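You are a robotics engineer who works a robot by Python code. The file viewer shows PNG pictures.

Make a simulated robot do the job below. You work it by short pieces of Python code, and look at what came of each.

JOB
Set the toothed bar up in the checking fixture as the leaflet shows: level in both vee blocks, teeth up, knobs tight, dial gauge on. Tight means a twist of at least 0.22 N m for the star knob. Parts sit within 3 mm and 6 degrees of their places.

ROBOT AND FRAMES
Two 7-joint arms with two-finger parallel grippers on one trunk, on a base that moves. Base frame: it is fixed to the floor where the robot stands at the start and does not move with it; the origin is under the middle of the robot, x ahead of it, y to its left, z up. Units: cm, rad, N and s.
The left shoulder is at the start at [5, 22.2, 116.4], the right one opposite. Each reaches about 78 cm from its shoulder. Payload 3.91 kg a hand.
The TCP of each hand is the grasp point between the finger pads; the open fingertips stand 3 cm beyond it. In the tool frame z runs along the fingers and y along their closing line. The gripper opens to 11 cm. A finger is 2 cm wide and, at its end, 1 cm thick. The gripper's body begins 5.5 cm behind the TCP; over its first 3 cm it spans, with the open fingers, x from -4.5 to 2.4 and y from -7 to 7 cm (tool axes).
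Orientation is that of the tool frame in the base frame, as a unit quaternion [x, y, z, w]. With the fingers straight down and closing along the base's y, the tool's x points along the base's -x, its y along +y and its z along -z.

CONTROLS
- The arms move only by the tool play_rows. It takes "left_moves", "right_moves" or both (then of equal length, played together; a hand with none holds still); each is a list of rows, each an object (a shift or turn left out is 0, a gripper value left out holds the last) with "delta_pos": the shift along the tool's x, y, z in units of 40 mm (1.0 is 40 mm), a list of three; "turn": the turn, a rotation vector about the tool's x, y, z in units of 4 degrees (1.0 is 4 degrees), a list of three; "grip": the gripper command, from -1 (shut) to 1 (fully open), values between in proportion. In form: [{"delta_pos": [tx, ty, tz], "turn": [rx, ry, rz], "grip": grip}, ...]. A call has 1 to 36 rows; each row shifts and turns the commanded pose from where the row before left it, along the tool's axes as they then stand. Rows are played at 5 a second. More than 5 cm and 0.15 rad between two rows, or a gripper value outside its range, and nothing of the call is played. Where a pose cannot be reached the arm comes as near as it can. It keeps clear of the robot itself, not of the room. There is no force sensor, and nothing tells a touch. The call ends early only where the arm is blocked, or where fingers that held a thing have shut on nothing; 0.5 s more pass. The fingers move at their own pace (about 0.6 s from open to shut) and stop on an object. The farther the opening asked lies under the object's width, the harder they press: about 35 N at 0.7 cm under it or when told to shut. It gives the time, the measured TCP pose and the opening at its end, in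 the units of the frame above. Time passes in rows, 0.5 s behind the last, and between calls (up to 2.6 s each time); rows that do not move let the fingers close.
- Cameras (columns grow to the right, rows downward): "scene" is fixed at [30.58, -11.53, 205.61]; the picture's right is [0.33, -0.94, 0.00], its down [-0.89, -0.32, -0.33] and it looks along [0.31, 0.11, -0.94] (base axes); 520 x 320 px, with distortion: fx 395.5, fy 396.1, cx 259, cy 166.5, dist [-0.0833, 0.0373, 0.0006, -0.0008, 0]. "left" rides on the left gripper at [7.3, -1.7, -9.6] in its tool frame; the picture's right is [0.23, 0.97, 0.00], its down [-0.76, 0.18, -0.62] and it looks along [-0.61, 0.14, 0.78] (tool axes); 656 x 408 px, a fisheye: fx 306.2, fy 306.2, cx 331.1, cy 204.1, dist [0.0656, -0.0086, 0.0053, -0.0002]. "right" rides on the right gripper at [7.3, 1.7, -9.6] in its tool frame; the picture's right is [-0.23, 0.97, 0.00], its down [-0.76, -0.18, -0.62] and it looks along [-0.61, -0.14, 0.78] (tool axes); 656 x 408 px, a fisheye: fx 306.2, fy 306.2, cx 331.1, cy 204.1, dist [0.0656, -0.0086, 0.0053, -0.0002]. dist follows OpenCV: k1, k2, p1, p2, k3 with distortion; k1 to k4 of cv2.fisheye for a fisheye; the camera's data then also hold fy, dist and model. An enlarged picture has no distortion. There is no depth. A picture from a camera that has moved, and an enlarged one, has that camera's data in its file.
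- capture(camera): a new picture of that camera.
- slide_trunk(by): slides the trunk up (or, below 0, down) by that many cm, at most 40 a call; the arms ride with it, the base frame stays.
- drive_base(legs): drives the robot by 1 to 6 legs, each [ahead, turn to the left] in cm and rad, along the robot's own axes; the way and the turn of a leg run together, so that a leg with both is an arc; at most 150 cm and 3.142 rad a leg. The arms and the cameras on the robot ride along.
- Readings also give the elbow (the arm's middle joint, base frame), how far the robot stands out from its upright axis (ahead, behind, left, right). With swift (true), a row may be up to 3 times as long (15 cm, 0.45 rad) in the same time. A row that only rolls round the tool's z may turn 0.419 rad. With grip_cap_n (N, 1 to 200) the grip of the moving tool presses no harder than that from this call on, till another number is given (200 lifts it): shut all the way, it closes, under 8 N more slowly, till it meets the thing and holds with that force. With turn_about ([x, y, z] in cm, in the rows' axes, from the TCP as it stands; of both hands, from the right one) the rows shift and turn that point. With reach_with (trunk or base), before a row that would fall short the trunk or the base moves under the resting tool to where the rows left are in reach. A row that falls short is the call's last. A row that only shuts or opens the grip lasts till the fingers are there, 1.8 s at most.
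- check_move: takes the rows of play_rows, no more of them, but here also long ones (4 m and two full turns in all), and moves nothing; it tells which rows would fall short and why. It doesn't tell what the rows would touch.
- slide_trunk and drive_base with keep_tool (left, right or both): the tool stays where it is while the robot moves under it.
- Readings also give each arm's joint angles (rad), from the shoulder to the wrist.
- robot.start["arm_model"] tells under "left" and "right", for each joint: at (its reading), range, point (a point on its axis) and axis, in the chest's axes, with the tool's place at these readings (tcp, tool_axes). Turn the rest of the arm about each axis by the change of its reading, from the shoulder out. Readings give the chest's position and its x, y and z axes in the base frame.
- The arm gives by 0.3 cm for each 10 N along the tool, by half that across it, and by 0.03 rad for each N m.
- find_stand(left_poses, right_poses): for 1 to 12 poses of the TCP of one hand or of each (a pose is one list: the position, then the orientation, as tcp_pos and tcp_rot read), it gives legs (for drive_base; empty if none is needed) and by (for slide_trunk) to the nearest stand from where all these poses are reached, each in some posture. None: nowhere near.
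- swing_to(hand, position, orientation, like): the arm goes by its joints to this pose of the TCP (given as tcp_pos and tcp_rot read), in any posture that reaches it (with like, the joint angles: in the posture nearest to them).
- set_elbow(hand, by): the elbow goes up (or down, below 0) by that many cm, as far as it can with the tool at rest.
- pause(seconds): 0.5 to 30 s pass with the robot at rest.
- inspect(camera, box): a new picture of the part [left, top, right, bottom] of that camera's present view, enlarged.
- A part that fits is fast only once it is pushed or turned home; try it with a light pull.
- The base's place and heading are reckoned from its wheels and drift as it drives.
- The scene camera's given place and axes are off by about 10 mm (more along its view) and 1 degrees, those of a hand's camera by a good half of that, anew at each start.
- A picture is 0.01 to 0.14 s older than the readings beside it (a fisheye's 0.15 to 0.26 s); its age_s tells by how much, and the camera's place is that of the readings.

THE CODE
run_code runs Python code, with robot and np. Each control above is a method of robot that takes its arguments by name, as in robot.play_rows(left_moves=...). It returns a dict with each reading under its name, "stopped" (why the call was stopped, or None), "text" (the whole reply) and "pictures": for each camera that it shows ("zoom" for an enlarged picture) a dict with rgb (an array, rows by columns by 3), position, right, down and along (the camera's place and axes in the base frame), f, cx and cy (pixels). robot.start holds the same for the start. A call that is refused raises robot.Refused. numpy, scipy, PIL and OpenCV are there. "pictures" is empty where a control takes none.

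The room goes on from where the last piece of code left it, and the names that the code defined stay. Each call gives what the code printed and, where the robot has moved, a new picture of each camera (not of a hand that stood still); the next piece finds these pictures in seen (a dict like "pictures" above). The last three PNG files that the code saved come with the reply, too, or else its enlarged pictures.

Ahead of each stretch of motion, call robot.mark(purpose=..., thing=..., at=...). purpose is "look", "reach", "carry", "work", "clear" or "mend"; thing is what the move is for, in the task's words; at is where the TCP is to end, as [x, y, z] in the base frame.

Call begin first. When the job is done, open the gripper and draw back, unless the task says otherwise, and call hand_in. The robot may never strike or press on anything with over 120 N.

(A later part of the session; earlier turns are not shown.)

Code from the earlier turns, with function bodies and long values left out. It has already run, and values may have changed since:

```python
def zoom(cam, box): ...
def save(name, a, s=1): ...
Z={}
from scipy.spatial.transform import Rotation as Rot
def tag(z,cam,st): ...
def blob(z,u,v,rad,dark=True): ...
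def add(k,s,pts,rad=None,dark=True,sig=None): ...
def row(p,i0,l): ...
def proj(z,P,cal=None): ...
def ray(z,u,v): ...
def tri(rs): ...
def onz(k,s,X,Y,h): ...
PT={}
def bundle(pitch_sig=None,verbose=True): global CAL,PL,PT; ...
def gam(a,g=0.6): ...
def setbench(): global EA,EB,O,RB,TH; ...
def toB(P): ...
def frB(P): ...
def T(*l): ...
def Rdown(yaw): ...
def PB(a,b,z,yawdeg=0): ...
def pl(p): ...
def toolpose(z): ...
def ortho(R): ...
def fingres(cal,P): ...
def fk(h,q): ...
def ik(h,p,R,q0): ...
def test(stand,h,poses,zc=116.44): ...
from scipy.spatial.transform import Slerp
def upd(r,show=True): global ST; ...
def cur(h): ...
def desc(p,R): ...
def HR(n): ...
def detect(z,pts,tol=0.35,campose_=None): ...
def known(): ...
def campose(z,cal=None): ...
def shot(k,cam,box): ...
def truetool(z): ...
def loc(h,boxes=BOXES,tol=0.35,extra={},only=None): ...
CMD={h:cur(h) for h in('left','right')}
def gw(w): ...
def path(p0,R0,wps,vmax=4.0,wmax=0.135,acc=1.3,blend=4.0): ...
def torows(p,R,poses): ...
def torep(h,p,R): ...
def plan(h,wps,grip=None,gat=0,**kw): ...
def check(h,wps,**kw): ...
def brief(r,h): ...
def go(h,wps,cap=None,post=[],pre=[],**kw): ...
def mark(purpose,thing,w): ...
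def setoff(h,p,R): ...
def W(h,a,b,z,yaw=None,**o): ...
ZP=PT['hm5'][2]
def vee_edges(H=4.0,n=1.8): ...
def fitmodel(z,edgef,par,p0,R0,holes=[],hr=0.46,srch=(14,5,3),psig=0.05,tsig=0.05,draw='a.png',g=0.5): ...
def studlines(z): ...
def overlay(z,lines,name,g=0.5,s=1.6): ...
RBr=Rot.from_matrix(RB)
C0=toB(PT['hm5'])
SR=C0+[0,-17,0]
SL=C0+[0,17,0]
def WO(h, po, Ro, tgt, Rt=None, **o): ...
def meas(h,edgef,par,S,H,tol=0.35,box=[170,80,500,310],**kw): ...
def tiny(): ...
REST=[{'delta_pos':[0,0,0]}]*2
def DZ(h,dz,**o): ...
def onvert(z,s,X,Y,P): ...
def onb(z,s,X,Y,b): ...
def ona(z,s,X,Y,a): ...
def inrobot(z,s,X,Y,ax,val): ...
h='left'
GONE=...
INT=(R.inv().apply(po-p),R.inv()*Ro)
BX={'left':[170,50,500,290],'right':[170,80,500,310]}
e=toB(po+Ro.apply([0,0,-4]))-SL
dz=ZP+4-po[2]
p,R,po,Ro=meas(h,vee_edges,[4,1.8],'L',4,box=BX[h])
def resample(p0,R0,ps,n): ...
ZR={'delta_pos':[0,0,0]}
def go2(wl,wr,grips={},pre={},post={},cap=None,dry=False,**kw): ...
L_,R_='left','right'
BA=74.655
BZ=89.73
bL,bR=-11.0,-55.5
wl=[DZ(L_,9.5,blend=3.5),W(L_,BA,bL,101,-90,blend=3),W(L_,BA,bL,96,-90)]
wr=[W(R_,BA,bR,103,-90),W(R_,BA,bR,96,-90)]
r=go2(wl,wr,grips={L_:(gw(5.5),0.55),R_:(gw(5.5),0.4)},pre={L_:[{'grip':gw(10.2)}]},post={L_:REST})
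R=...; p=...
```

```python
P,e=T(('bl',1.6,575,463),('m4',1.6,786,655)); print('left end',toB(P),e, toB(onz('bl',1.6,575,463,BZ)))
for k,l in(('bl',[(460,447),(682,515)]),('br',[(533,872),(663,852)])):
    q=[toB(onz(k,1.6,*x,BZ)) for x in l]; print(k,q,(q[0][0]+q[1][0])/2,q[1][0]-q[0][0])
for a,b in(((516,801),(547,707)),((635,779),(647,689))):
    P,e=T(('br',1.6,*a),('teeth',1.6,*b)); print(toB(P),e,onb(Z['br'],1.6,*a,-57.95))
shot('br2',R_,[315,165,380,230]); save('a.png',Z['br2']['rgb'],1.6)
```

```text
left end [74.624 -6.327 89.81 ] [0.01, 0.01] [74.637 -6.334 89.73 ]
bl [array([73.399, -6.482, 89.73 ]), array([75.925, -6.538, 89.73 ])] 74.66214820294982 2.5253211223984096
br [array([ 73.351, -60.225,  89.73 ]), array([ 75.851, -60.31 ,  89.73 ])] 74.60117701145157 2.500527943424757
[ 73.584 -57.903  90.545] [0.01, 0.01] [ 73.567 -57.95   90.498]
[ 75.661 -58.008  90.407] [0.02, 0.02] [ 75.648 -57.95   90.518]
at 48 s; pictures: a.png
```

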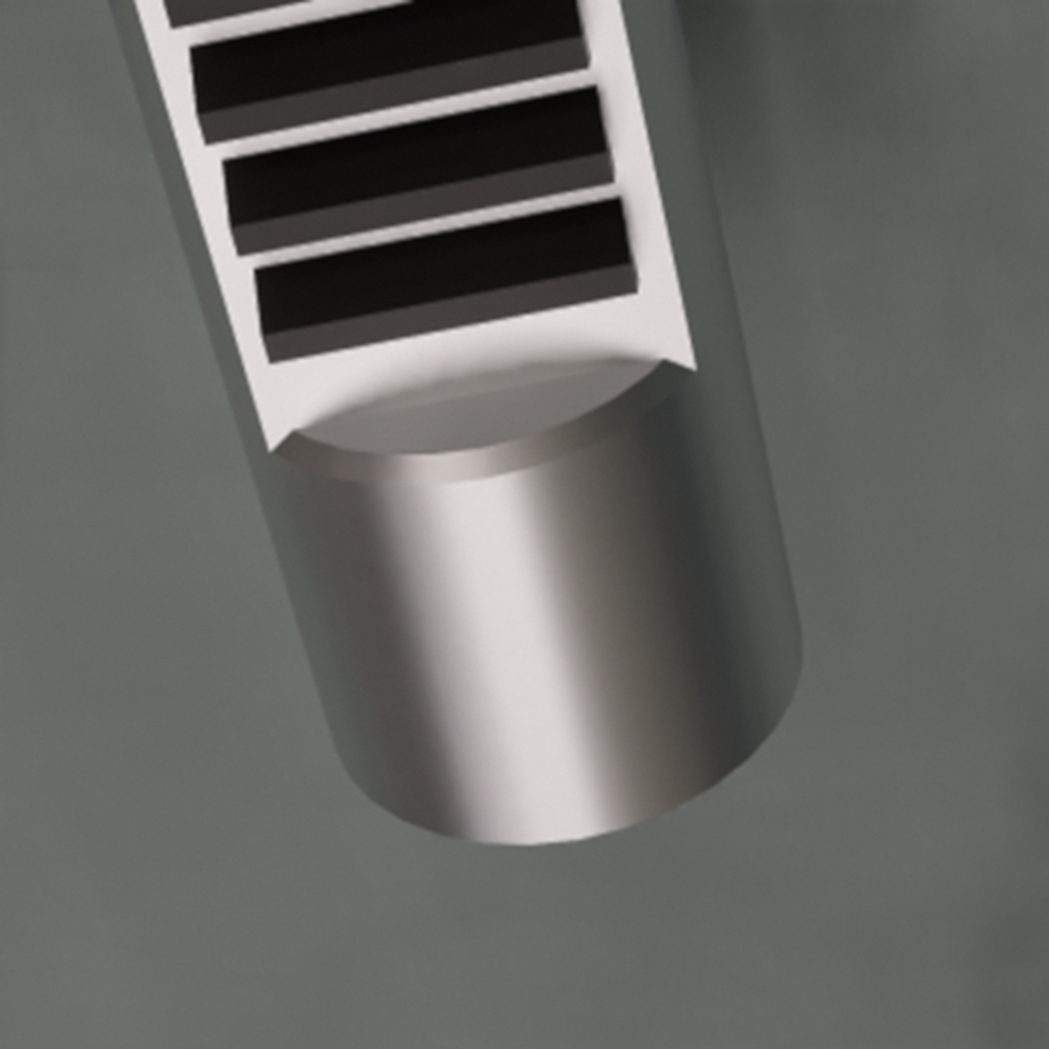

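```python
q=[onb(Z['br2'],1.6,*x,-57.95) for x in((270,452),(696,371))]; print(q,np.degrees(np.arctan2(q[1][2]-q[0][2],q[1][0]-q[0][0])))
BA=74.62; BZ=89.8
r=go2([W(L_,BA,-10.85,90.8,-90,v=2)],[W(R_,BA,bR,90.8,-90,v=2)],post={L_:[ZR,{'grip':-1.0},ZR],R_:[ZR,{'grip':-1.0},ZR]})
TP={}
for hh in(L_,R_):
    p,R=loc(hh,tol=0.6); setoff(hh,p,R); TP[hh]=(p,R)
shot('bl',L_,[270,20,450,200]); shot('br',R_,[250,150,430,310]); save('a.png',np.hstack([gam(Z['bl']['rgb'],.8),gam(Z['br']['rgb'],.8)]),1.25)
```

```text
[array([ 73.602, -57.95 ,  90.54 ]), array([ 75.644, -57.95 ,  90.541])] 0.03827644876791154
8 every row is in reach
t 50.5 stopped None w 2.48 q [1.496, -0.059, -1.716, 1.086, 1.569, -1.414, -0.316] chest z 116.81
["left joints allow a turn about the tool's z of: [2.618, -3.316]", "right joints allow a turn about the tool's z of: [4.887, -1.047]"]
  meas-cmd [ 0.09  0.09 -0.31] [ 0.17 -0.09 -0.06]
t 50.5 stopped None w 2.47 q [1.299, 0.901, -1.267, 0.757, -1.751, 1.504, -1.834] chest z 116.81
["left joints allow a turn about the tool's z of: [2.618, -3.316]", "right joints allow a turn about the tool's z of: [4.887, -1.047]"]
  meas-cmd [ 0.04 -0.01 -0.22] [-0.14 -0.3  -0.14]
left 3 pts ['hf0', 'hf1', 'hf2'] rms px 0.04 shift [0.23 0.1  0.02] [-0.03  0.   -0.1 ] sd [0.056 0.033 0.051]
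  true ab z=[ 74.63 -10.92  90.71] yaw=-89.89 zaxis=[-0.001  0.003 -1.   ]
right 5 pts ['hf10', 'hf8', 'hf9', 'hm10', 'hn10'] rms px 0.07 shift [0.22 0.03 0.12] [0.07 0.05 0.03] sd [0.023 0.022 0.027]
  true ab z=[ 74.64 -55.55  90.83] yaw=-90.02 zaxis=[ 0.003 -0.001 -1.   ]
at 51 s; pictures: scene, right, left, a.png
```

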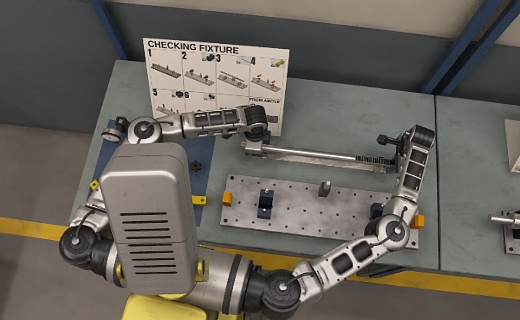

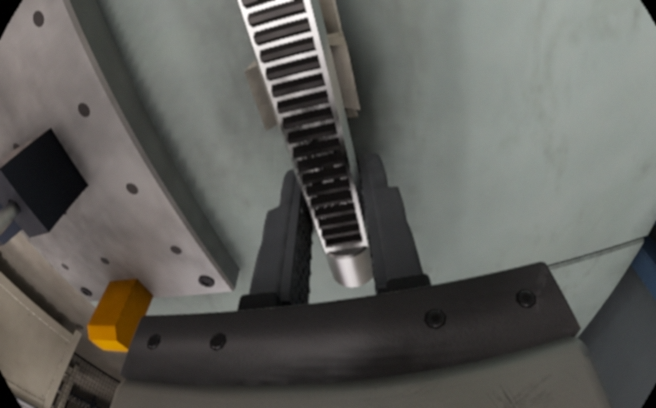

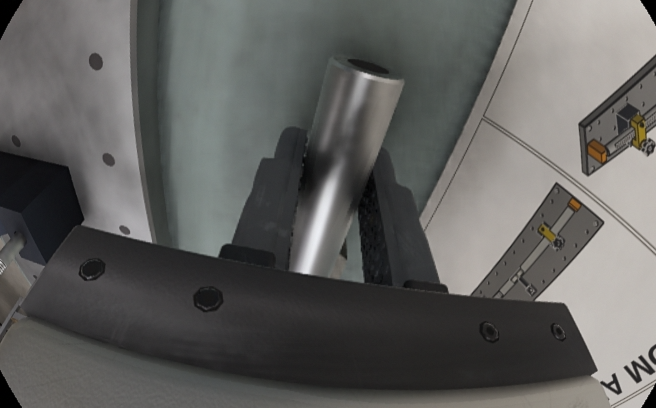

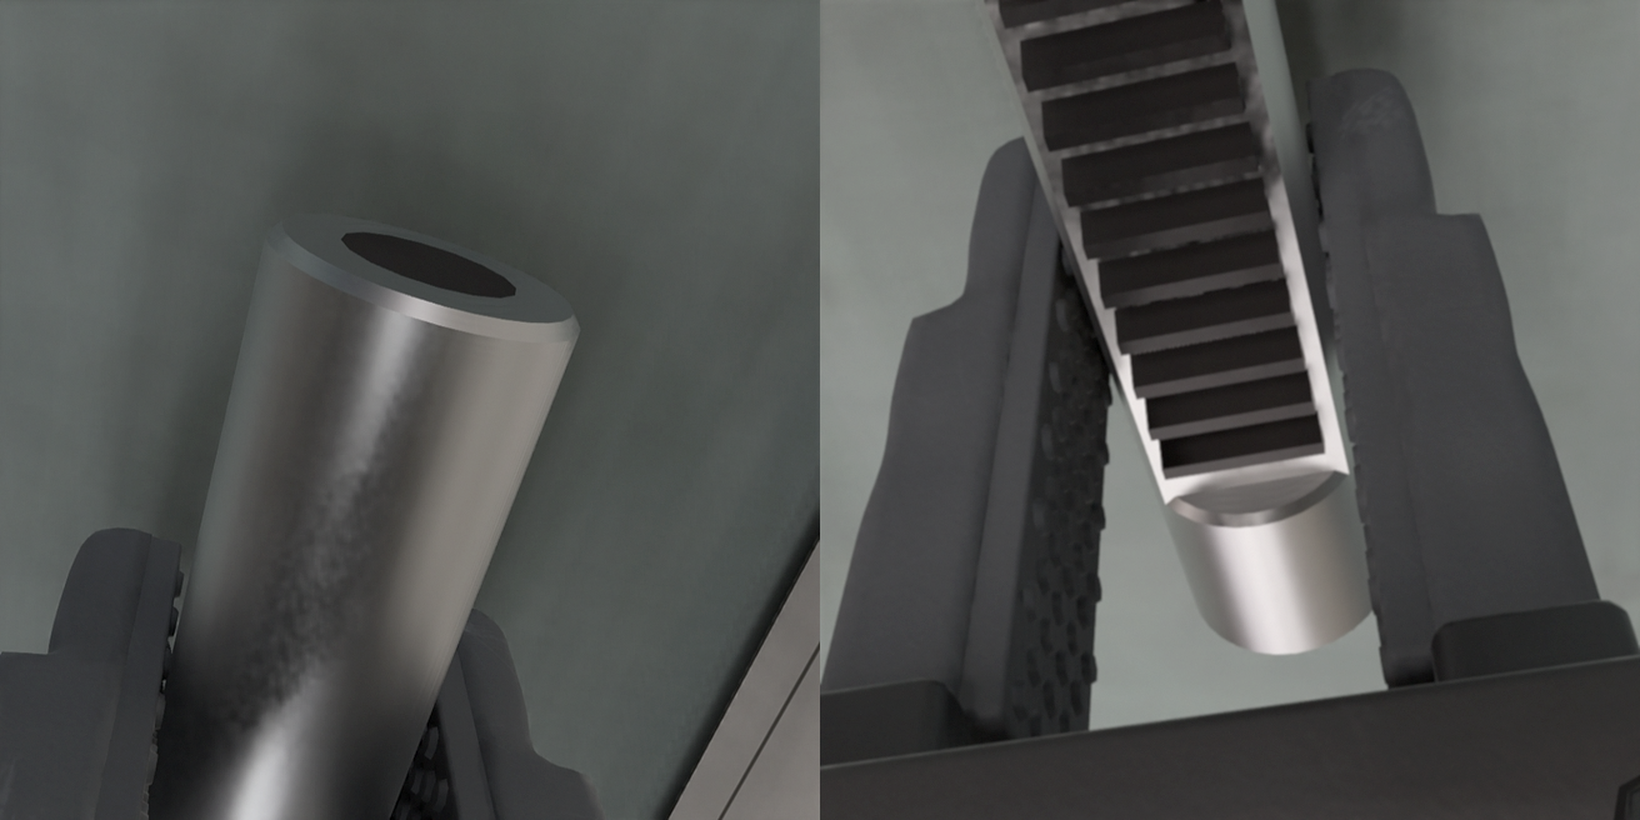

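```python
def intool(z,P):
    p,R=truetool(z); return R.inv().apply(P-p)
EL=intool(Z['bl'],onz('bl',1.25,428,265,BZ)); print(toB(onz('bl',1.25,428,265,BZ)),EL)
ER=TP[R_][1].inv().apply(frB([BA,-60.33,BZ])-TP[R_][0]); ref={k:Z[k] for k in('bl','br')}
def D3(h,da,db,dz,**o): return (CMD[h][0]+frB([da,db,dz]),CMD[h][1],o)
da=C0[0]-BA
mk=lambda hh:[D3(hh,0,0,3,v=1.3),D3(hh,0,0,13.5,blend=5),D3(hh,da,0,13.5,blend=3.5),D3(hh,da,0,5.6,v=1.8)]
mark('carry','toothed bar',D3(L_,da,0,2.2))
r=go2(mk(L_),mk(R_),post={L_:REST},vmax=2.6,acc=0.8)
def barends():
    out={}
    for hh,E in((L_,EL),(R_,ER)):
        p,R=loc(hh,tol=0.6,only=lambda n:n[0]=='h'); setoff(hh,p,R); out[hh]=toB(p+R.apply(E)); print('  END',out[hh]-C0)
    shot('bl',L_,[270,20,450,200]); shot('br',R_,[250,150,430,310]); save('a.png',np.hstack([gam(Z['bl']['rgb'],.8),gam(Z['br']['rgb'],.8)]),1.25)
    return out
if r: E=barends()
```

```text
[74.639 -6.342 89.8  ] [4.576 0.02  0.928]
21 every row is in reach
t 54.8 stopped None w 2.48 q [1.672, -0.023, -1.691, 1.791, 1.649, -1.436, 0.339] chest z 116.61
["left joints allow a turn about the tool's z of: [3.316, -2.618]", "right joints allow a turn about the tool's z of: [4.538, -1.222]"]
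  meas-cmd [-0.07 -0.19 -0.15] [0.52 0.02 0.09]
t 54.8 stopped None w 2.47 q [1.307, 1.613, -1.354, 1.656, -1.571, 1.52, -1.632] chest z 116.61
["left joints allow a turn about the tool's z of: [3.316, -2.618]", "right joints allow a turn about the tool's z of: [4.538, -1.222]"]
  meas-cmd [ 0.21 -0.26 -0.22] [-0.23 -0.09  0.14]
left 4 pts ['hf0', 'hf1', 'hn0', 'hn1'] rms px 0.05 shift [ 0.29  0.19 -0.1 ] [-0.03  0.01 -0.11] sd [0.048 0.042 0.025]
  true ab z=[ 56.51 -11.11  96.35] yaw=-89.74 zaxis=[-0.003  0.009 -1.   ]
  END [-0.099 26.808  7.41 ]
right 4 pts ['hf10', 'hf8', 'hf9', 'hn10'] rms px 0.05 shift [0.11 0.09 0.02] [-0.02 -0.03 -0.07] sd [0.047 0.053 0.031]
  true ab z=[ 56.69 -55.73  96.34] yaw=-89.84 zaxis=[ 0.001 -0.004 -1.   ]
  END [  0.078 -27.179   7.262]
at 55 s; pictures: scene, right, left, a.png
```

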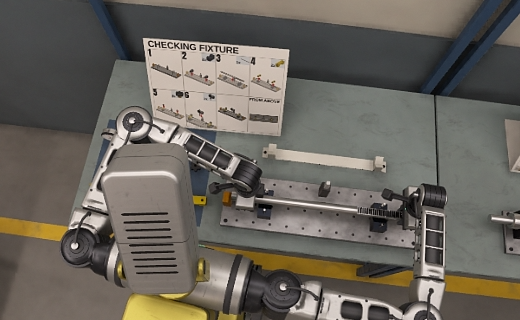

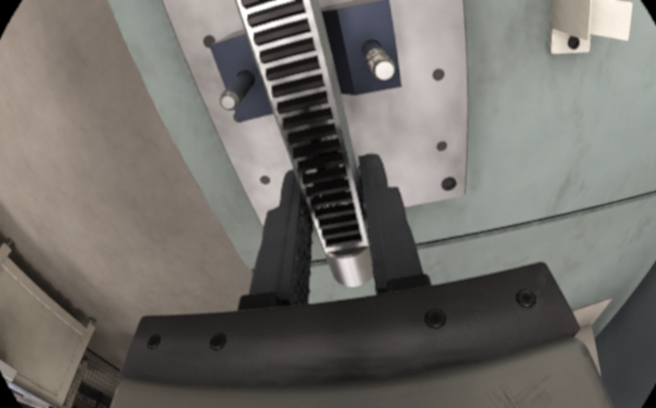

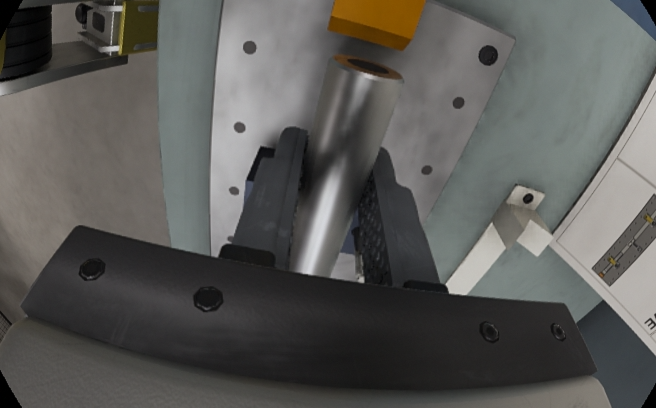

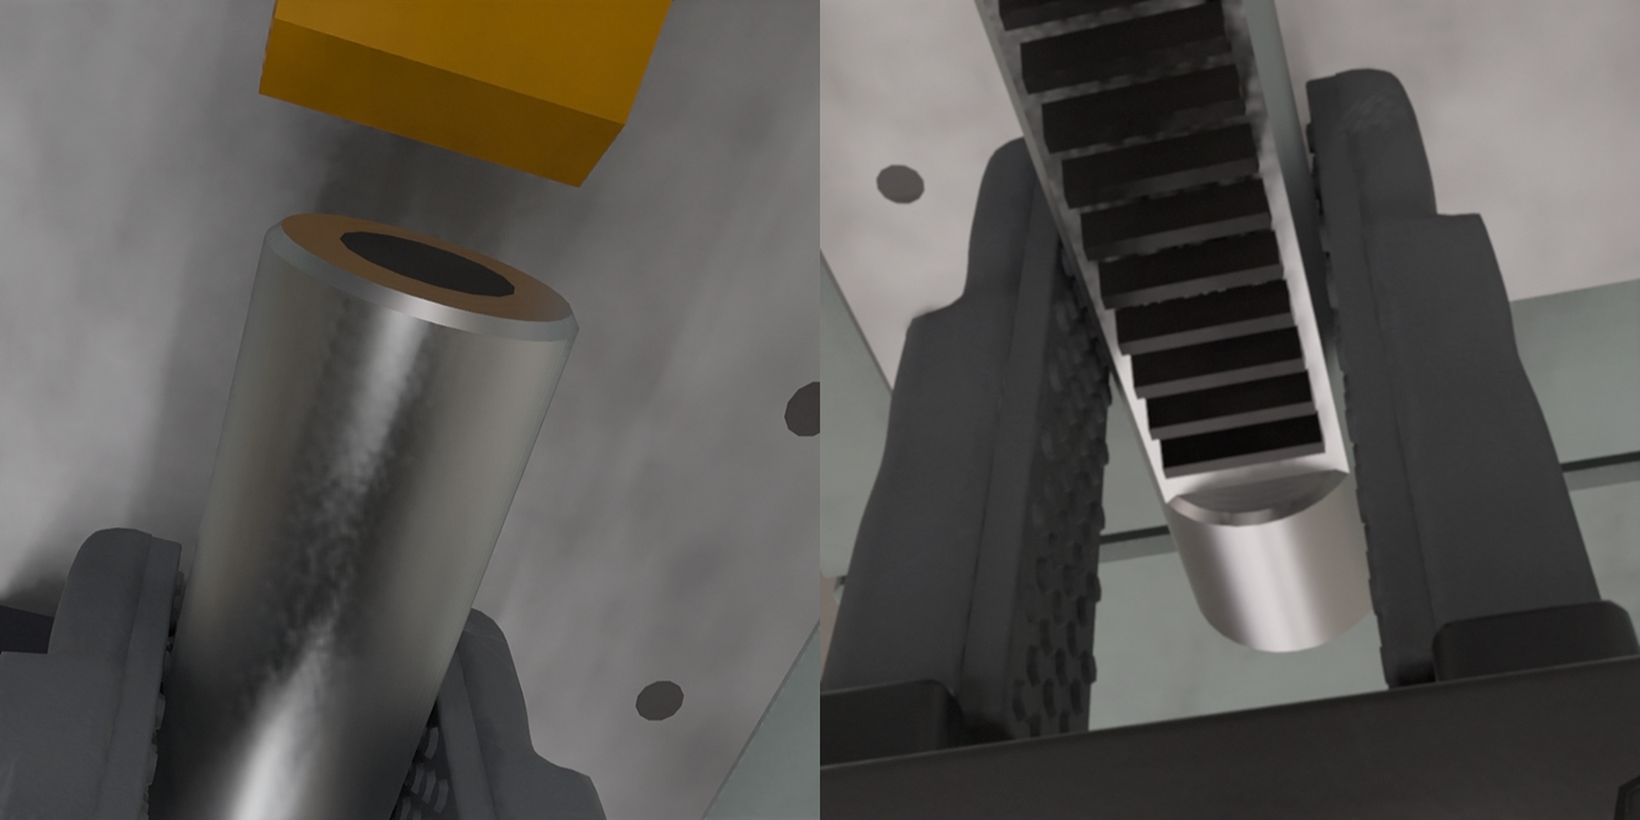

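```python
print('left stop',toB(onz('bl',1.25,261,93,ZP))-C0,toB(onz('bl',1.25,580,186,ZP))-C0)
db=-(E[L_][1]+E[R_][1])/2+C0[1]
def mk(hh):
    e=E[hh]-C0; dz=3.968-e[2]
    return [D3(hh,-e[0]*.8,db,dz+2.3,v=0.9,blend=0.3),D3(hh,-e[0]*.8,db,dz-0.2,v=0.6)]
r=go2(mk(L_),mk(R_),post={L_:REST},acc=0.5)
E=barends()
```

```text
left stop [-1.533 26.807  0.   ] [ 2.68 26.82  0.  ]
10 every row is in reach
t 56.9 stopped None w 2.48 q [1.609, -0.023, -1.754, 1.787, 1.573, -1.386, 0.342] chest z 116.62
["left joints allow a turn about the tool's z of: [3.316, -2.618]", "right joints allow a turn about the tool's z of: [4.538, -1.396]"]
  meas-cmd [-0.11 -0.05  0.07] [ 0.25 -0.08 -0.14]
t 56.9 stopped None w 2.47 q [1.246, 1.604, -1.401, 1.653, -1.58, 1.414, -1.623] chest z 116.62
["left joints allow a turn about the tool's z of: [3.316, -2.618]", "right joints allow a turn about the tool's z of: [4.538, -1.396]"]
  meas-cmd [ 0.18 -0.23  0.08] [-0.33 -0.21  0.02]
left 5 pts ['hf0', 'hf1', 'hn0', 'hn1', 'hn2'] rms px 0.06 shift [ 0.29  0.13 -0.1 ] [-0.07  0.01  0.03] sd [0.041 0.027 0.02 ]
  true ab z=[ 56.56 -10.85  92.93] yaw=-89.84 zaxis=[-0.002  0.004 -1.   ]
  END [-0.047 27.07   3.963]
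right 4 pts ['hf10', 'hf8', 'hf9', 'hn10'] rms px 0.03 shift [ 0.17  0.14 -0.07] [ 0.    0.01 -0.03] sd [0.036 0.042 0.029]
  true ab z=[ 56.65 -55.47  93.05] yaw=-89.92 zaxis=[ 0.003 -0.005 -1.   ]
  END [  0.033 -26.915   3.98 ]
at 57 s; pictures: scene, right, left, a.png
```

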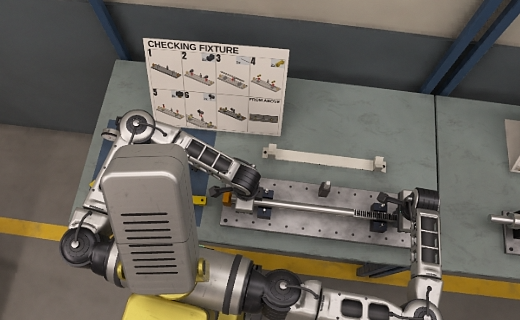

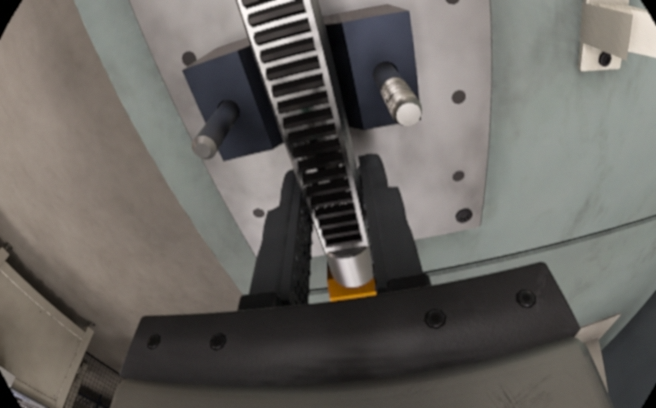

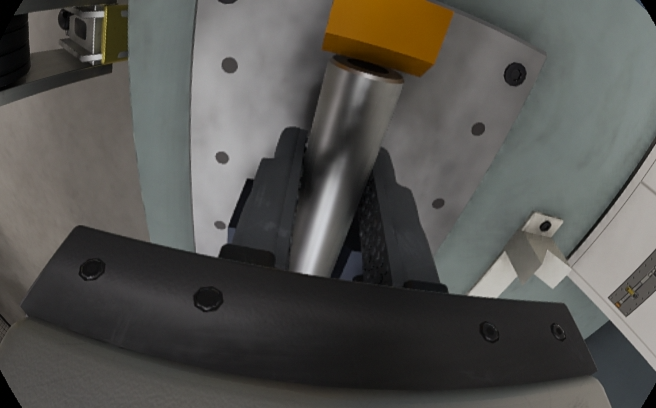

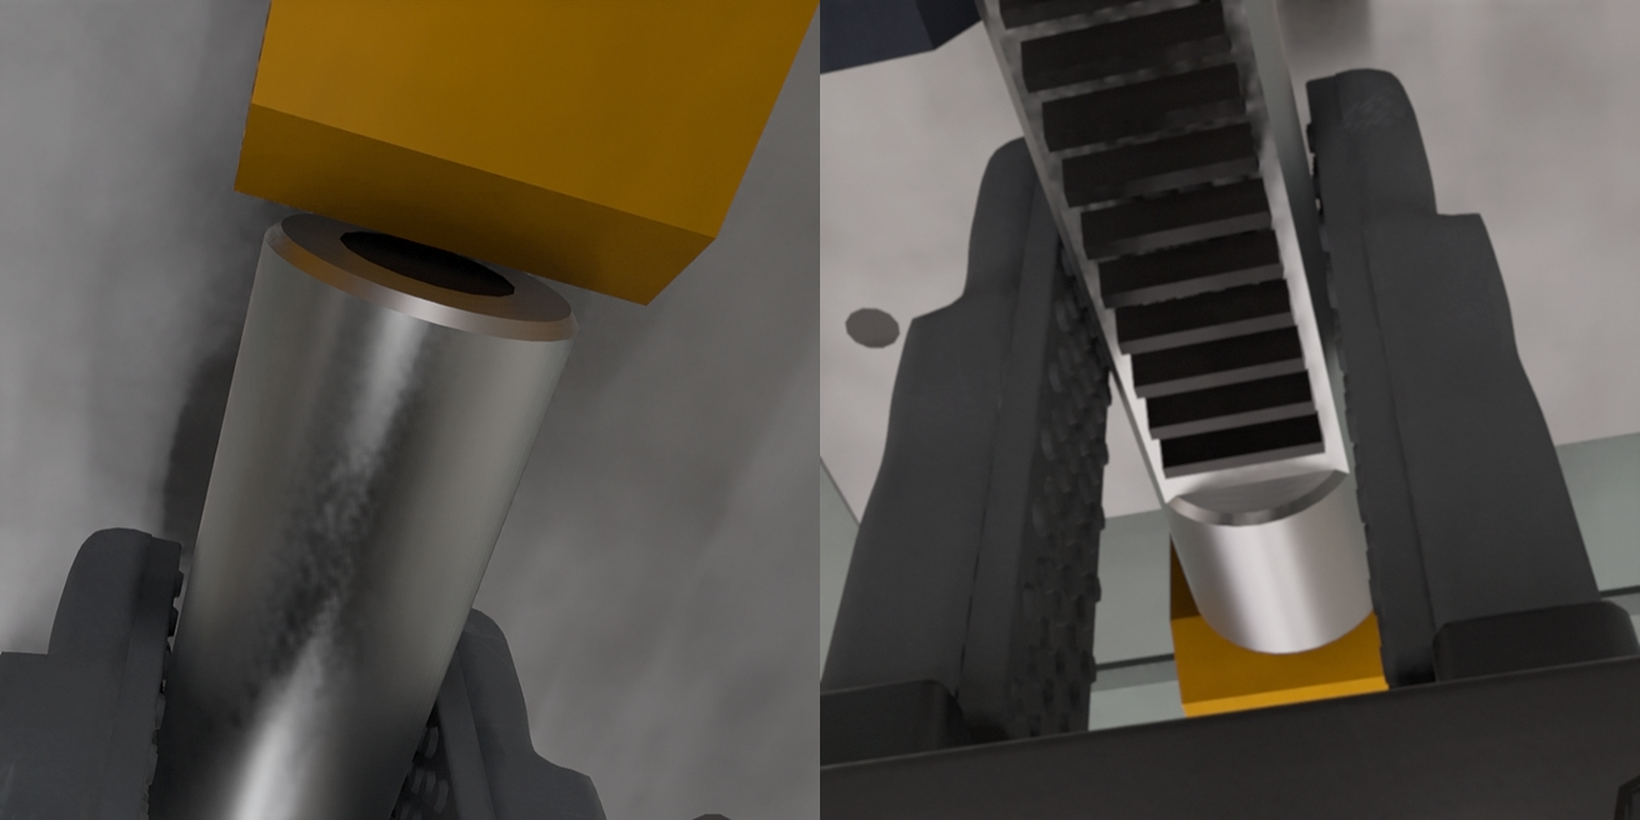

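```python
C1=toB((PT['c1n']+PT['c1f'])/2); d=toB(PT['c1f']-PT['c1n']); C1y=np.degrees(np.arctan2(d[1],d[0]))-90
C2=toB((PT['c2l']+PT['c2r'])/2); d=toB(PT['c2l']-PT['c2r']); C2y=np.degrees(np.arctan2(d[1],d[0]))-90
print(C1,C1y,C2,C2y)
wl=[DZ(L_,11,blend=4),W(L_,62,20,103,None,blend=12),W(L_,C1[0],C1[1],99,C1y,blend=2),W(L_,C1[0],C1[1],94,C1y)]
wr=[DZ(R_,12.5,blend=4),W(R_,56,-15,105,None,blend=10),W(R_,C2[0],C2[1],101,C2y,blend=3),W(R_,C2[0],C2[1],94,C2y)]
mark('reach','yellow clamps',W(L_,C1[0],C1[1],89.3))
r=go2(wl,wr,grips={L_:(gw(10.4),0.4),R_:(gw(10.4),0.55)},pre={L_:[{'grip':gw(4.5)}],R_:[{'grip':gw(4.5)}]},post={L_:REST})
if r:
    for hh in(L_,R_):
        p,R=loc(hh,tol=0.6); setoff(hh,p,R)
tiny()
```

```text
[54.622 35.399 88.094] -40.67845552943527 [55.764  5.879 88.101] 3.1643962073103324
26 every row is in reach
t 62.5 stopped None w 10.36 q [1.667, 1.869, -1.817, 2.433, 1.44, -1.491, -0.033] chest z 116.69
["left joints allow a turn about the tool's z of: [2.967, -2.967]", "right joints allow a turn about the tool's z of: [4.538, -1.571]"]
  meas-cmd [-0.06 -0.16 -0.04] [0.04 0.02 0.18]
t 62.5 stopped None w 10.34 q [1.463, -0.014, -1.611, 1.871, -1.684, 1.562, -1.412] chest z 116.69
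["left joints allow a turn about the tool's z of: [2.967, -2.967]", "right joints allow a turn about the tool's z of: [4.538, -1.571]"]
  meas-cmd [ 0.04 -0.11 -0.02] [-0.03  0.01  0.11]
left 2 pts ['c1f', 'c1n'] rms px 0.0 shift [ 0.2   0.18 -0.  ] [ 0.   -0.   -0.11] sd [0.046 0.055 0.031]
  true ab z=[54.58 35.34 93.99] yaw=-40.49 zaxis=[-0.002 -0.003 -1.   ]
right 11 pts  rms px 0.22 shift [ 0.12  0.07 -0.02] [-0.12 -0.01 -0.04] sd [0.012 0.011 0.01 ]
  true ab z=[55.58  5.93 93.95] yaw=3.25 zaxis=[-0.004  0.003 -1.   ]
at 63 s; pictures: scene, right, left, t.png
```

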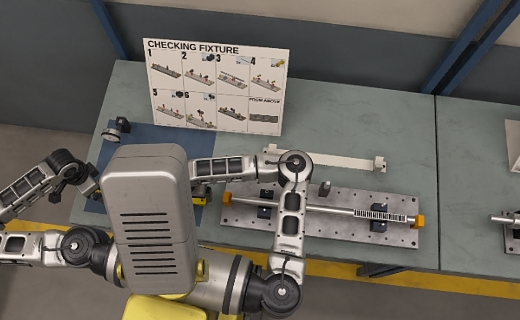

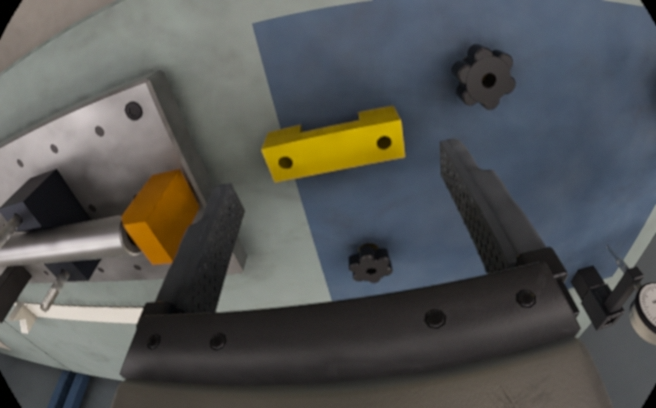

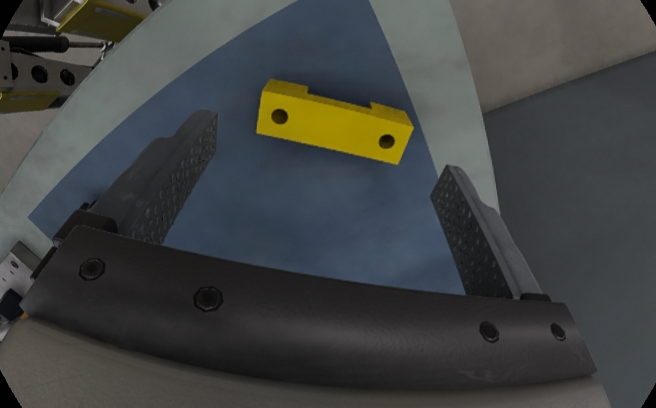

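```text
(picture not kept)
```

```python
r=go2([W(L_,C1[0],C1[1],89.4,C1y,v=1.8)],[W(R_,C2[0],C2[1],89.4,C2y,v=1.8)],post={L_:[ZR,{'grip':-1.0}],R_:[ZR,{'grip':-1.0}]})
shot('cl',L_,[200,80,470,250]); shot('cr',R_,[200,100,470,280]); save('a.png',np.hstack([gam(Z['cl']['rgb'],.8),gam(Z['cr']['rgb'],.8)]),1.25)
```

```text
6 every row is in reach
t 64.6 stopped None w 7.96 q [1.567, 1.826, -1.934, 2.388, 1.302, -1.321, -0.01] chest z 116.69
["left joints allow a turn about the tool's z of: [2.967, -2.967]", "right joints allow a turn about the tool's z of: [4.538, -1.571]"]
  meas-cmd [-0.13 -0.12 -0.07] [-0.12  0.2   0.35]
t 64.6 stopped None w 7.96 q [1.391, -0.017, -1.707, 1.829, -1.777, 1.489, -1.431] chest z 116.69
["left joints allow a turn about the tool's z of: [2.967, -2.967]", "right joints allow a turn about the tool's z of: [4.538, -1.571]"]
  meas-cmd [ 0.08 -0.03 -0.  ] [-0.07  0.23  0.12]
at 65 s; pictures: scene, right, left, a.png
```

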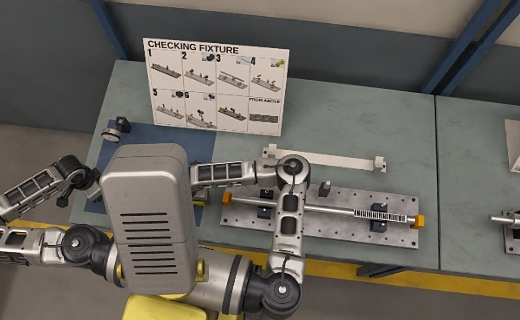

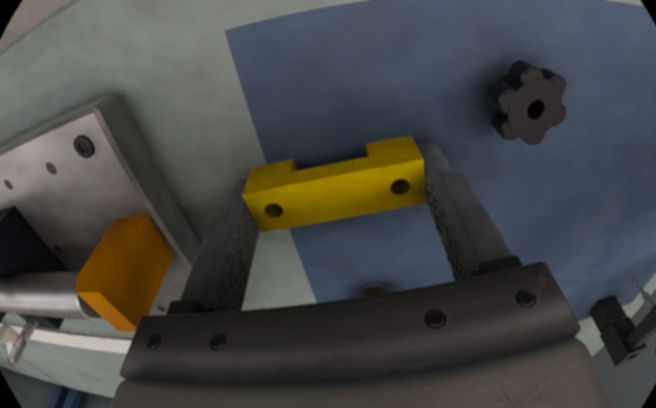

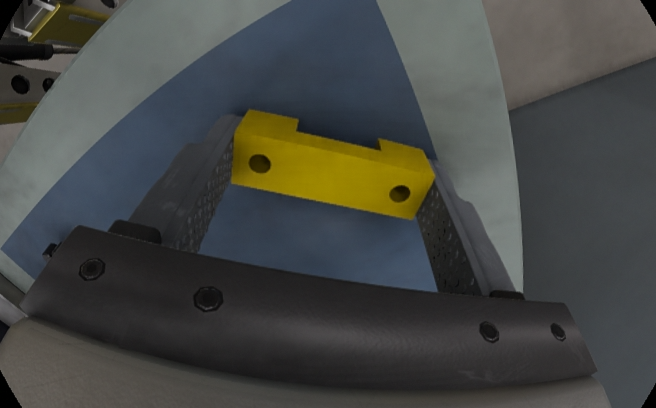

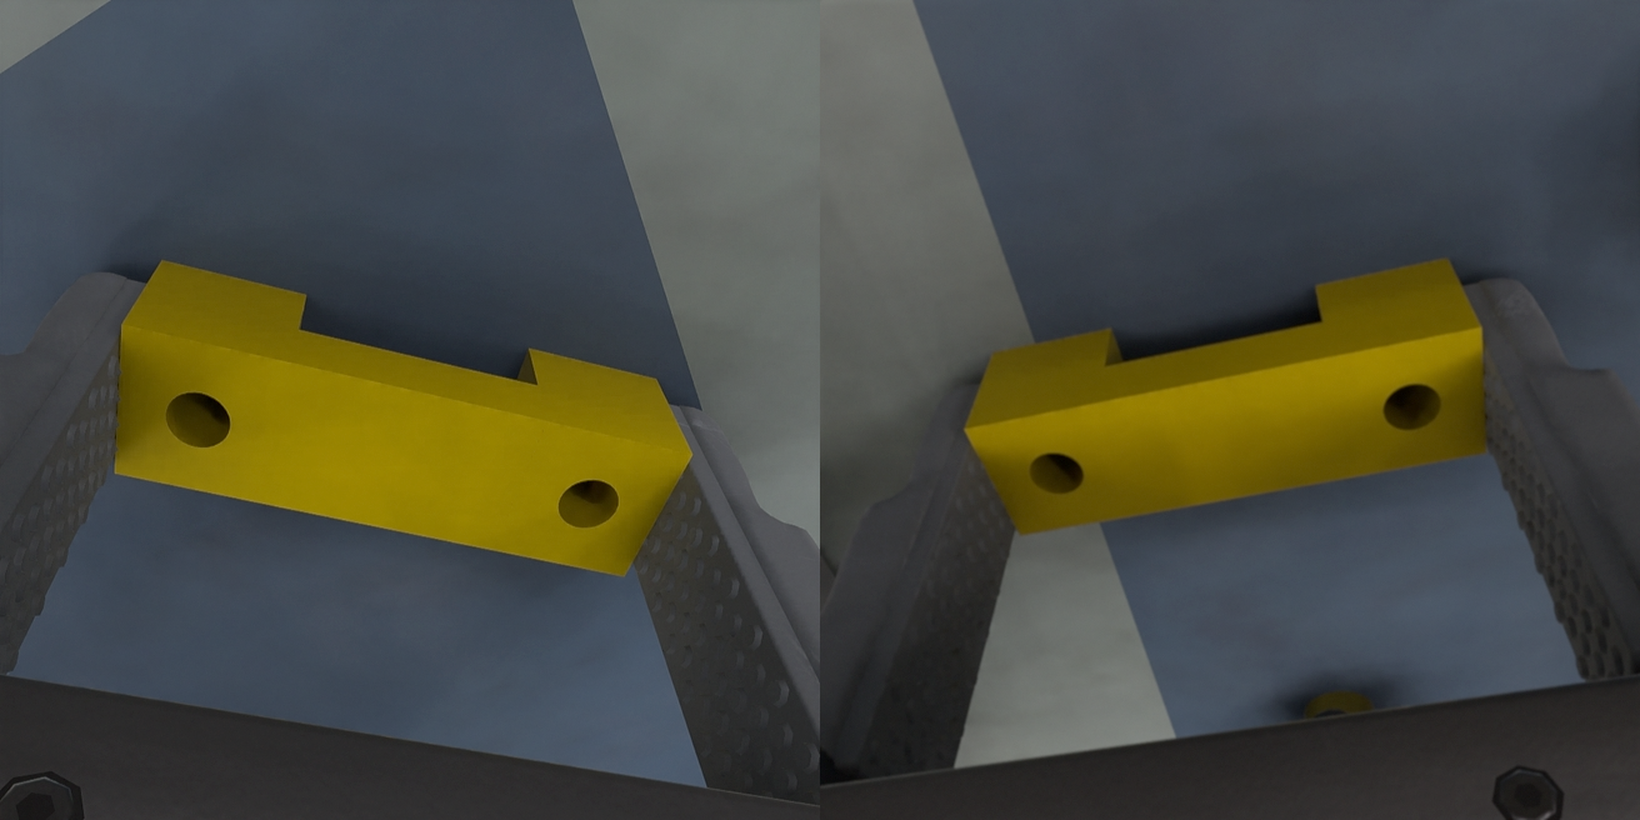

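```python
def clamp_edges(H=2.25,w=1.2,n=1.85,d=1.0):
    return [((-4,w,-H),(-n,w,-H)),((n,w,-H),(4,w,-H)),((-n+.4,w,-d),(n-.4,w,-d)),((-4,w,0),(4,w,0)),((-4,-w,0),(4,-w,0)),((-4,w,0),(-4,-w,0)),((4,w,0),(4,-w,0)),((-4,w,0),(-4,w,-H)),((4,w,0),(4,w,-H))]
GONE|={'c1n','c1f','c2l','c2r'}
wl=[DZ(L_,9,blend=4),W(L_,62,20,103,None,blend=10),W(L_,SL[0],SL[1],104.5,-90,blend=2),W(L_,SL[0],SL[1],100.1,-90,v=2)]
wr=[DZ(R_,15,blend=6),W(R_,56,-30,105,None,blend=10),W(R_,SR[0],SR[1],104.5,-90,blend=2),W(R_,SR[0],SR[1],100.1,-90,v=2)]
mark('carry','yellow clamps',W(L_,SL[0],SL[1],95.6))
r=go2(wl,wr,post={L_:REST})
SS={L_:SL,R_:SR}; SN={L_:'L',R_:'R'}; INTS={hh:(np.array([0,0,1.3]),Rdown(TH-np.pi/2).inv()*RBr) for hh in SS}; M={}
def measboth(tol=0.35,draw=False):
    global INT
    for hh in(L_,R_):
        INT=INTS[hh]; p,R,po,Ro=meas(hh,lambda H,w,d:clamp_edges(H,w,1.85,d),[2.25,1.2,1.0],SN[hh],2.25,tol=tol,box=BX[hh],draw=(hh+'.png') if draw else None,psig=0.03)
        M[hh]=(po,Ro); INTS[hh]=(R.inv().apply(po-p),R.inv()*Ro)
    if not draw: tiny()
if r: measboth(0.6,True)
```

```text
24 every row is in reach
t 69.5 stopped None w 7.96 q [1.717, -0.183, -1.616, 1.566, 1.719, -1.501, 0.269] chest z 116.69
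["left joints allow a turn about the tool's z of: [3.142, -2.793]", "right joints allow a turn about the tool's z of: [4.363, -1.571]"]
  meas-cmd [-0.14 -0.05 -0.15] [ 0.21  0.09 -0.04]
t 69.5 stopped None w 7.96 q [1.358, 1.616, -1.286, 1.841, -1.543, 1.637, -1.447] chest z 116.69
["left joints allow a turn about the tool's z of: [3.142, -2.793]", "right joints allow a turn about the tool's z of: [4.363, -1.571]"]
  meas-cmd [ 0.04  0.03 -0.04] [-0.06 -0.04  0.18]
left 7 pts ['hf0', 'hf1', 'hf2', 'hf4', 'hn1', 'hn4', 'hn5'] rms px 0.11 shift [ 0.29  0.1  -0.02] [-0.03  0.06 -0.04] sd [0.038 0.022 0.02 ]
  true ab z=[ 56.63 -16.32  99.98] yaw=-90.15 zaxis=[-0.002  0.002 -1.   ]
fit [ 56.621 -16.376  98.775] rot(a,b,z)deg [ 0.22 -0.06 -0.33] par [2.278 1.198 1.007] n 76 2 med px 0.04
in tool [-0.063 -0.002  1.205]
  hole bottom - stud top f [ 0.016 -0.047  0.965]
  hole bottom - stud top n [ 0.016 -0.013  1.623]
right 5 pts ['hf8', 'hf9', 'hn6', 'hn7', 'hn8'] rms px 0.05 shift [ 0.18  0.03 -0.07] [-0.02  0.02 -0.06] sd [0.054 0.052 0.017]
  true ab z=[ 56.66 -50.24 100.03] yaw=-89.95 zaxis=[ 0.     0.001 -1.   ]
fit [ 56.646 -50.153  98.86 ] rot(a,b,z)deg [-0.25  0.07  0.03] par [2.275 1.197 1.136] n 73 2 med px 0.23
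in tool [ 0.085 -0.018  1.169]
  hole bottom - stud top f [0.036 0.176 1.043]
  hole bottom - stud top n [0.036 0.172 1.715]
at 70 s; pictures: scene, right, left, left.png, right.png
```

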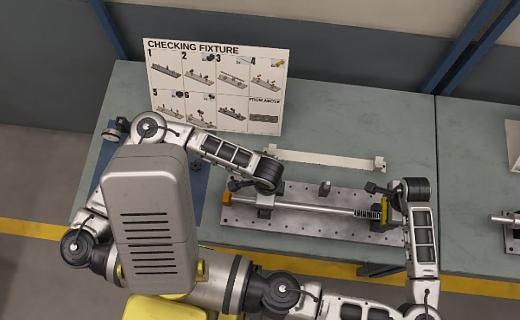

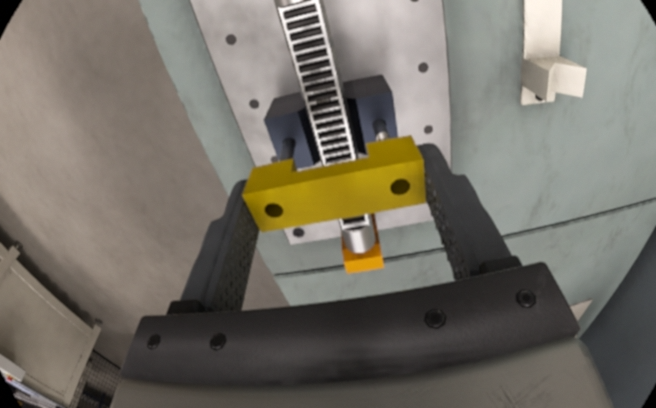

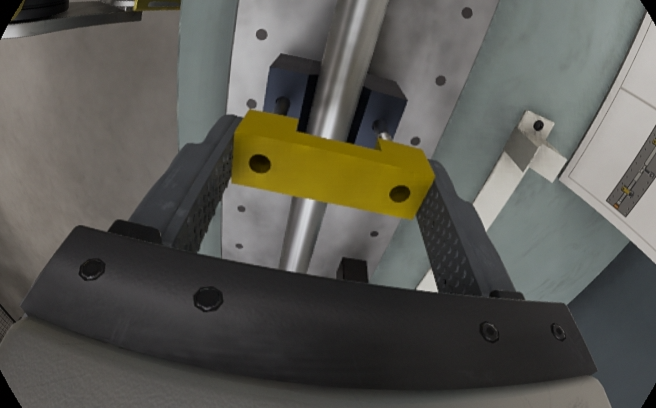

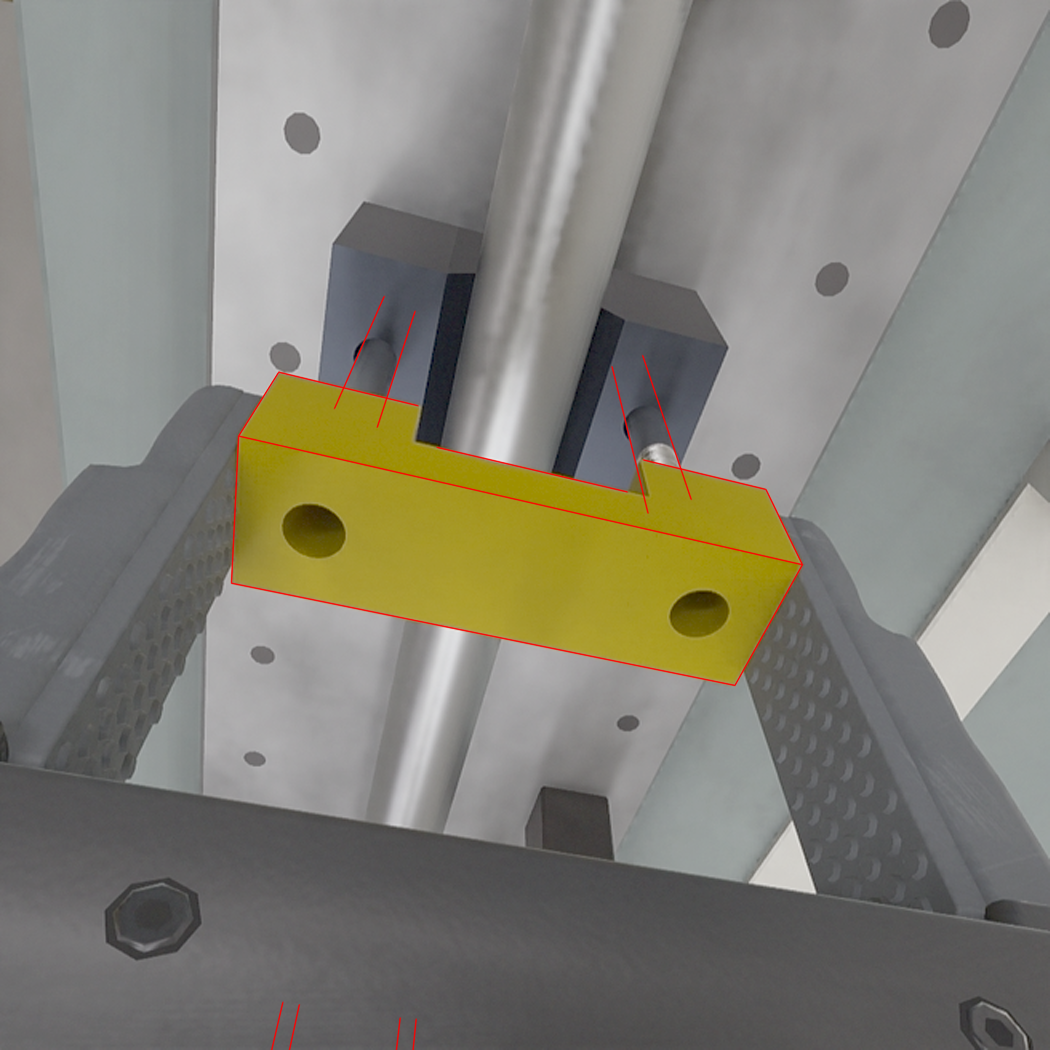

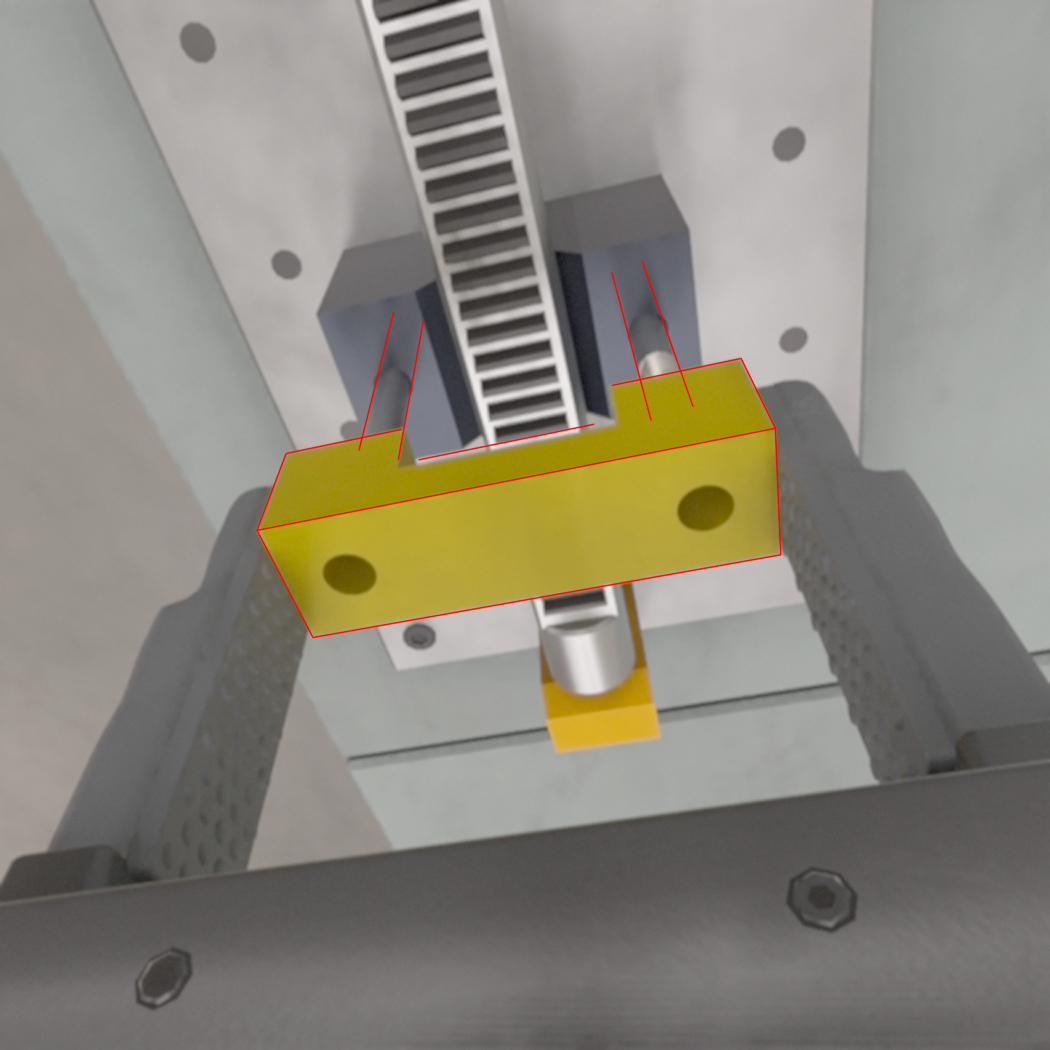

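```python
def tw(hh,z,**o): return WO(hh,*M[hh],[SS[hh][0],SS[hh][1],z],**o)
r=go2([tw(L_,98.15)],[tw(R_,98.15)],post={L_:REST}); measboth()
if max(np.hypot(*(toB(M[hh][0])-SS[hh])[:2]) for hh in SS)<0.13:
    r=go2(*[[tw(hh,97.98,v=0.2,blend=0.05),tw(hh,96.7,v=0.4)] for hh in(L_,R_)],post={L_:REST}); measboth()
```

```text
4 every row is in reach
t 70.4 stopped None w 7.96 q [1.705, -0.171, -1.628, 1.587, 1.702, -1.484, 0.286] chest z 116.69
["left joints allow a turn about the tool's z of: [3.142, -2.793]", "right joints allow a turn about the tool's z of: [4.363, -1.396]"]
  meas-cmd [-0.02  0.09 -0.1 ] [-0.06  0.04  0.19]
t 70.4 stopped None w 7.96 q [1.346, 1.616, -1.295, 1.833, -1.548, 1.616, -1.456] chest z 116.69
["left joints allow a turn about the tool's z of: [3.142, -2.793]", "right joints allow a turn about the tool's z of: [4.363, -1.396]"]
  meas-cmd [ 0.06 -0.05 -0.03] [-0.27  0.    0.21]
left 6 pts ['hf0', 'hf1', 'hf4', 'hn1', 'hn4', 'hn5'] rms px 0.14 shift [ 0.21  0.14 -0.07] [-0.07 -0.07 -0.08] sd [0.038 0.023 0.021]
  true ab z=[ 56.65 -16.09  99.35] yaw=-89.63 zaxis=[-0.    -0.007 -1.   ]
fit [ 56.65  -16.167  98.14 ] rot(a,b,z)deg [-0.34 -0.24  0.25] par [2.285 1.198 1.006] n 76 2 med px 0.04
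in tool [-0.064 -0.003  1.207]
  hole bottom - stud top f [0.052 0.169 0.339]
  hole bottom - stud top n [0.052 0.144 0.979]
right 5 pts ['hf8', 'hf9', 'hn6', 'hn7', 'hn8'] rms px 0.07 shift [ 0.24  0.06 -0.02] [-0.01  0.05 -0.05] sd [0.054 0.048 0.015]
  true ab z=[ 56.71 -50.47  99.38] yaw=-89.94 zaxis=[ 0.     0.002 -1.   ]
fit [ 56.688 -50.379  98.209] rot(a,b,z)deg [-0.28  0.06  0.06] par [2.283 1.195 1.496] n 71 2 med px 0.24
in tool [ 0.086 -0.018  1.169]
  hole bottom - stud top f [ 0.078 -0.051  0.394]
  hole bottom - stud top n [ 0.078 -0.057  1.064]
at 70 s; pictures: scene, right, left, t.png
```

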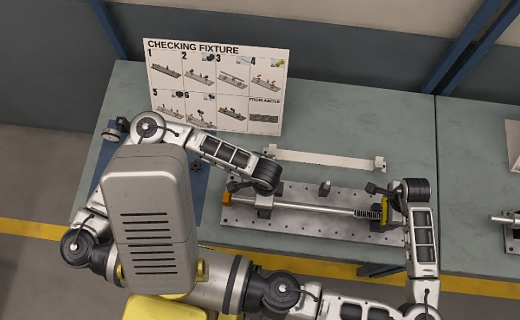

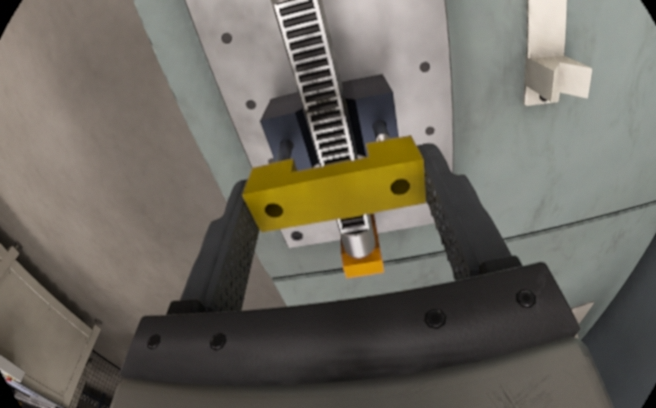

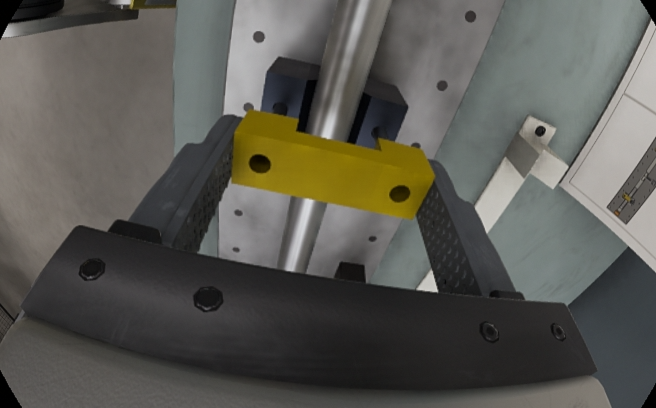

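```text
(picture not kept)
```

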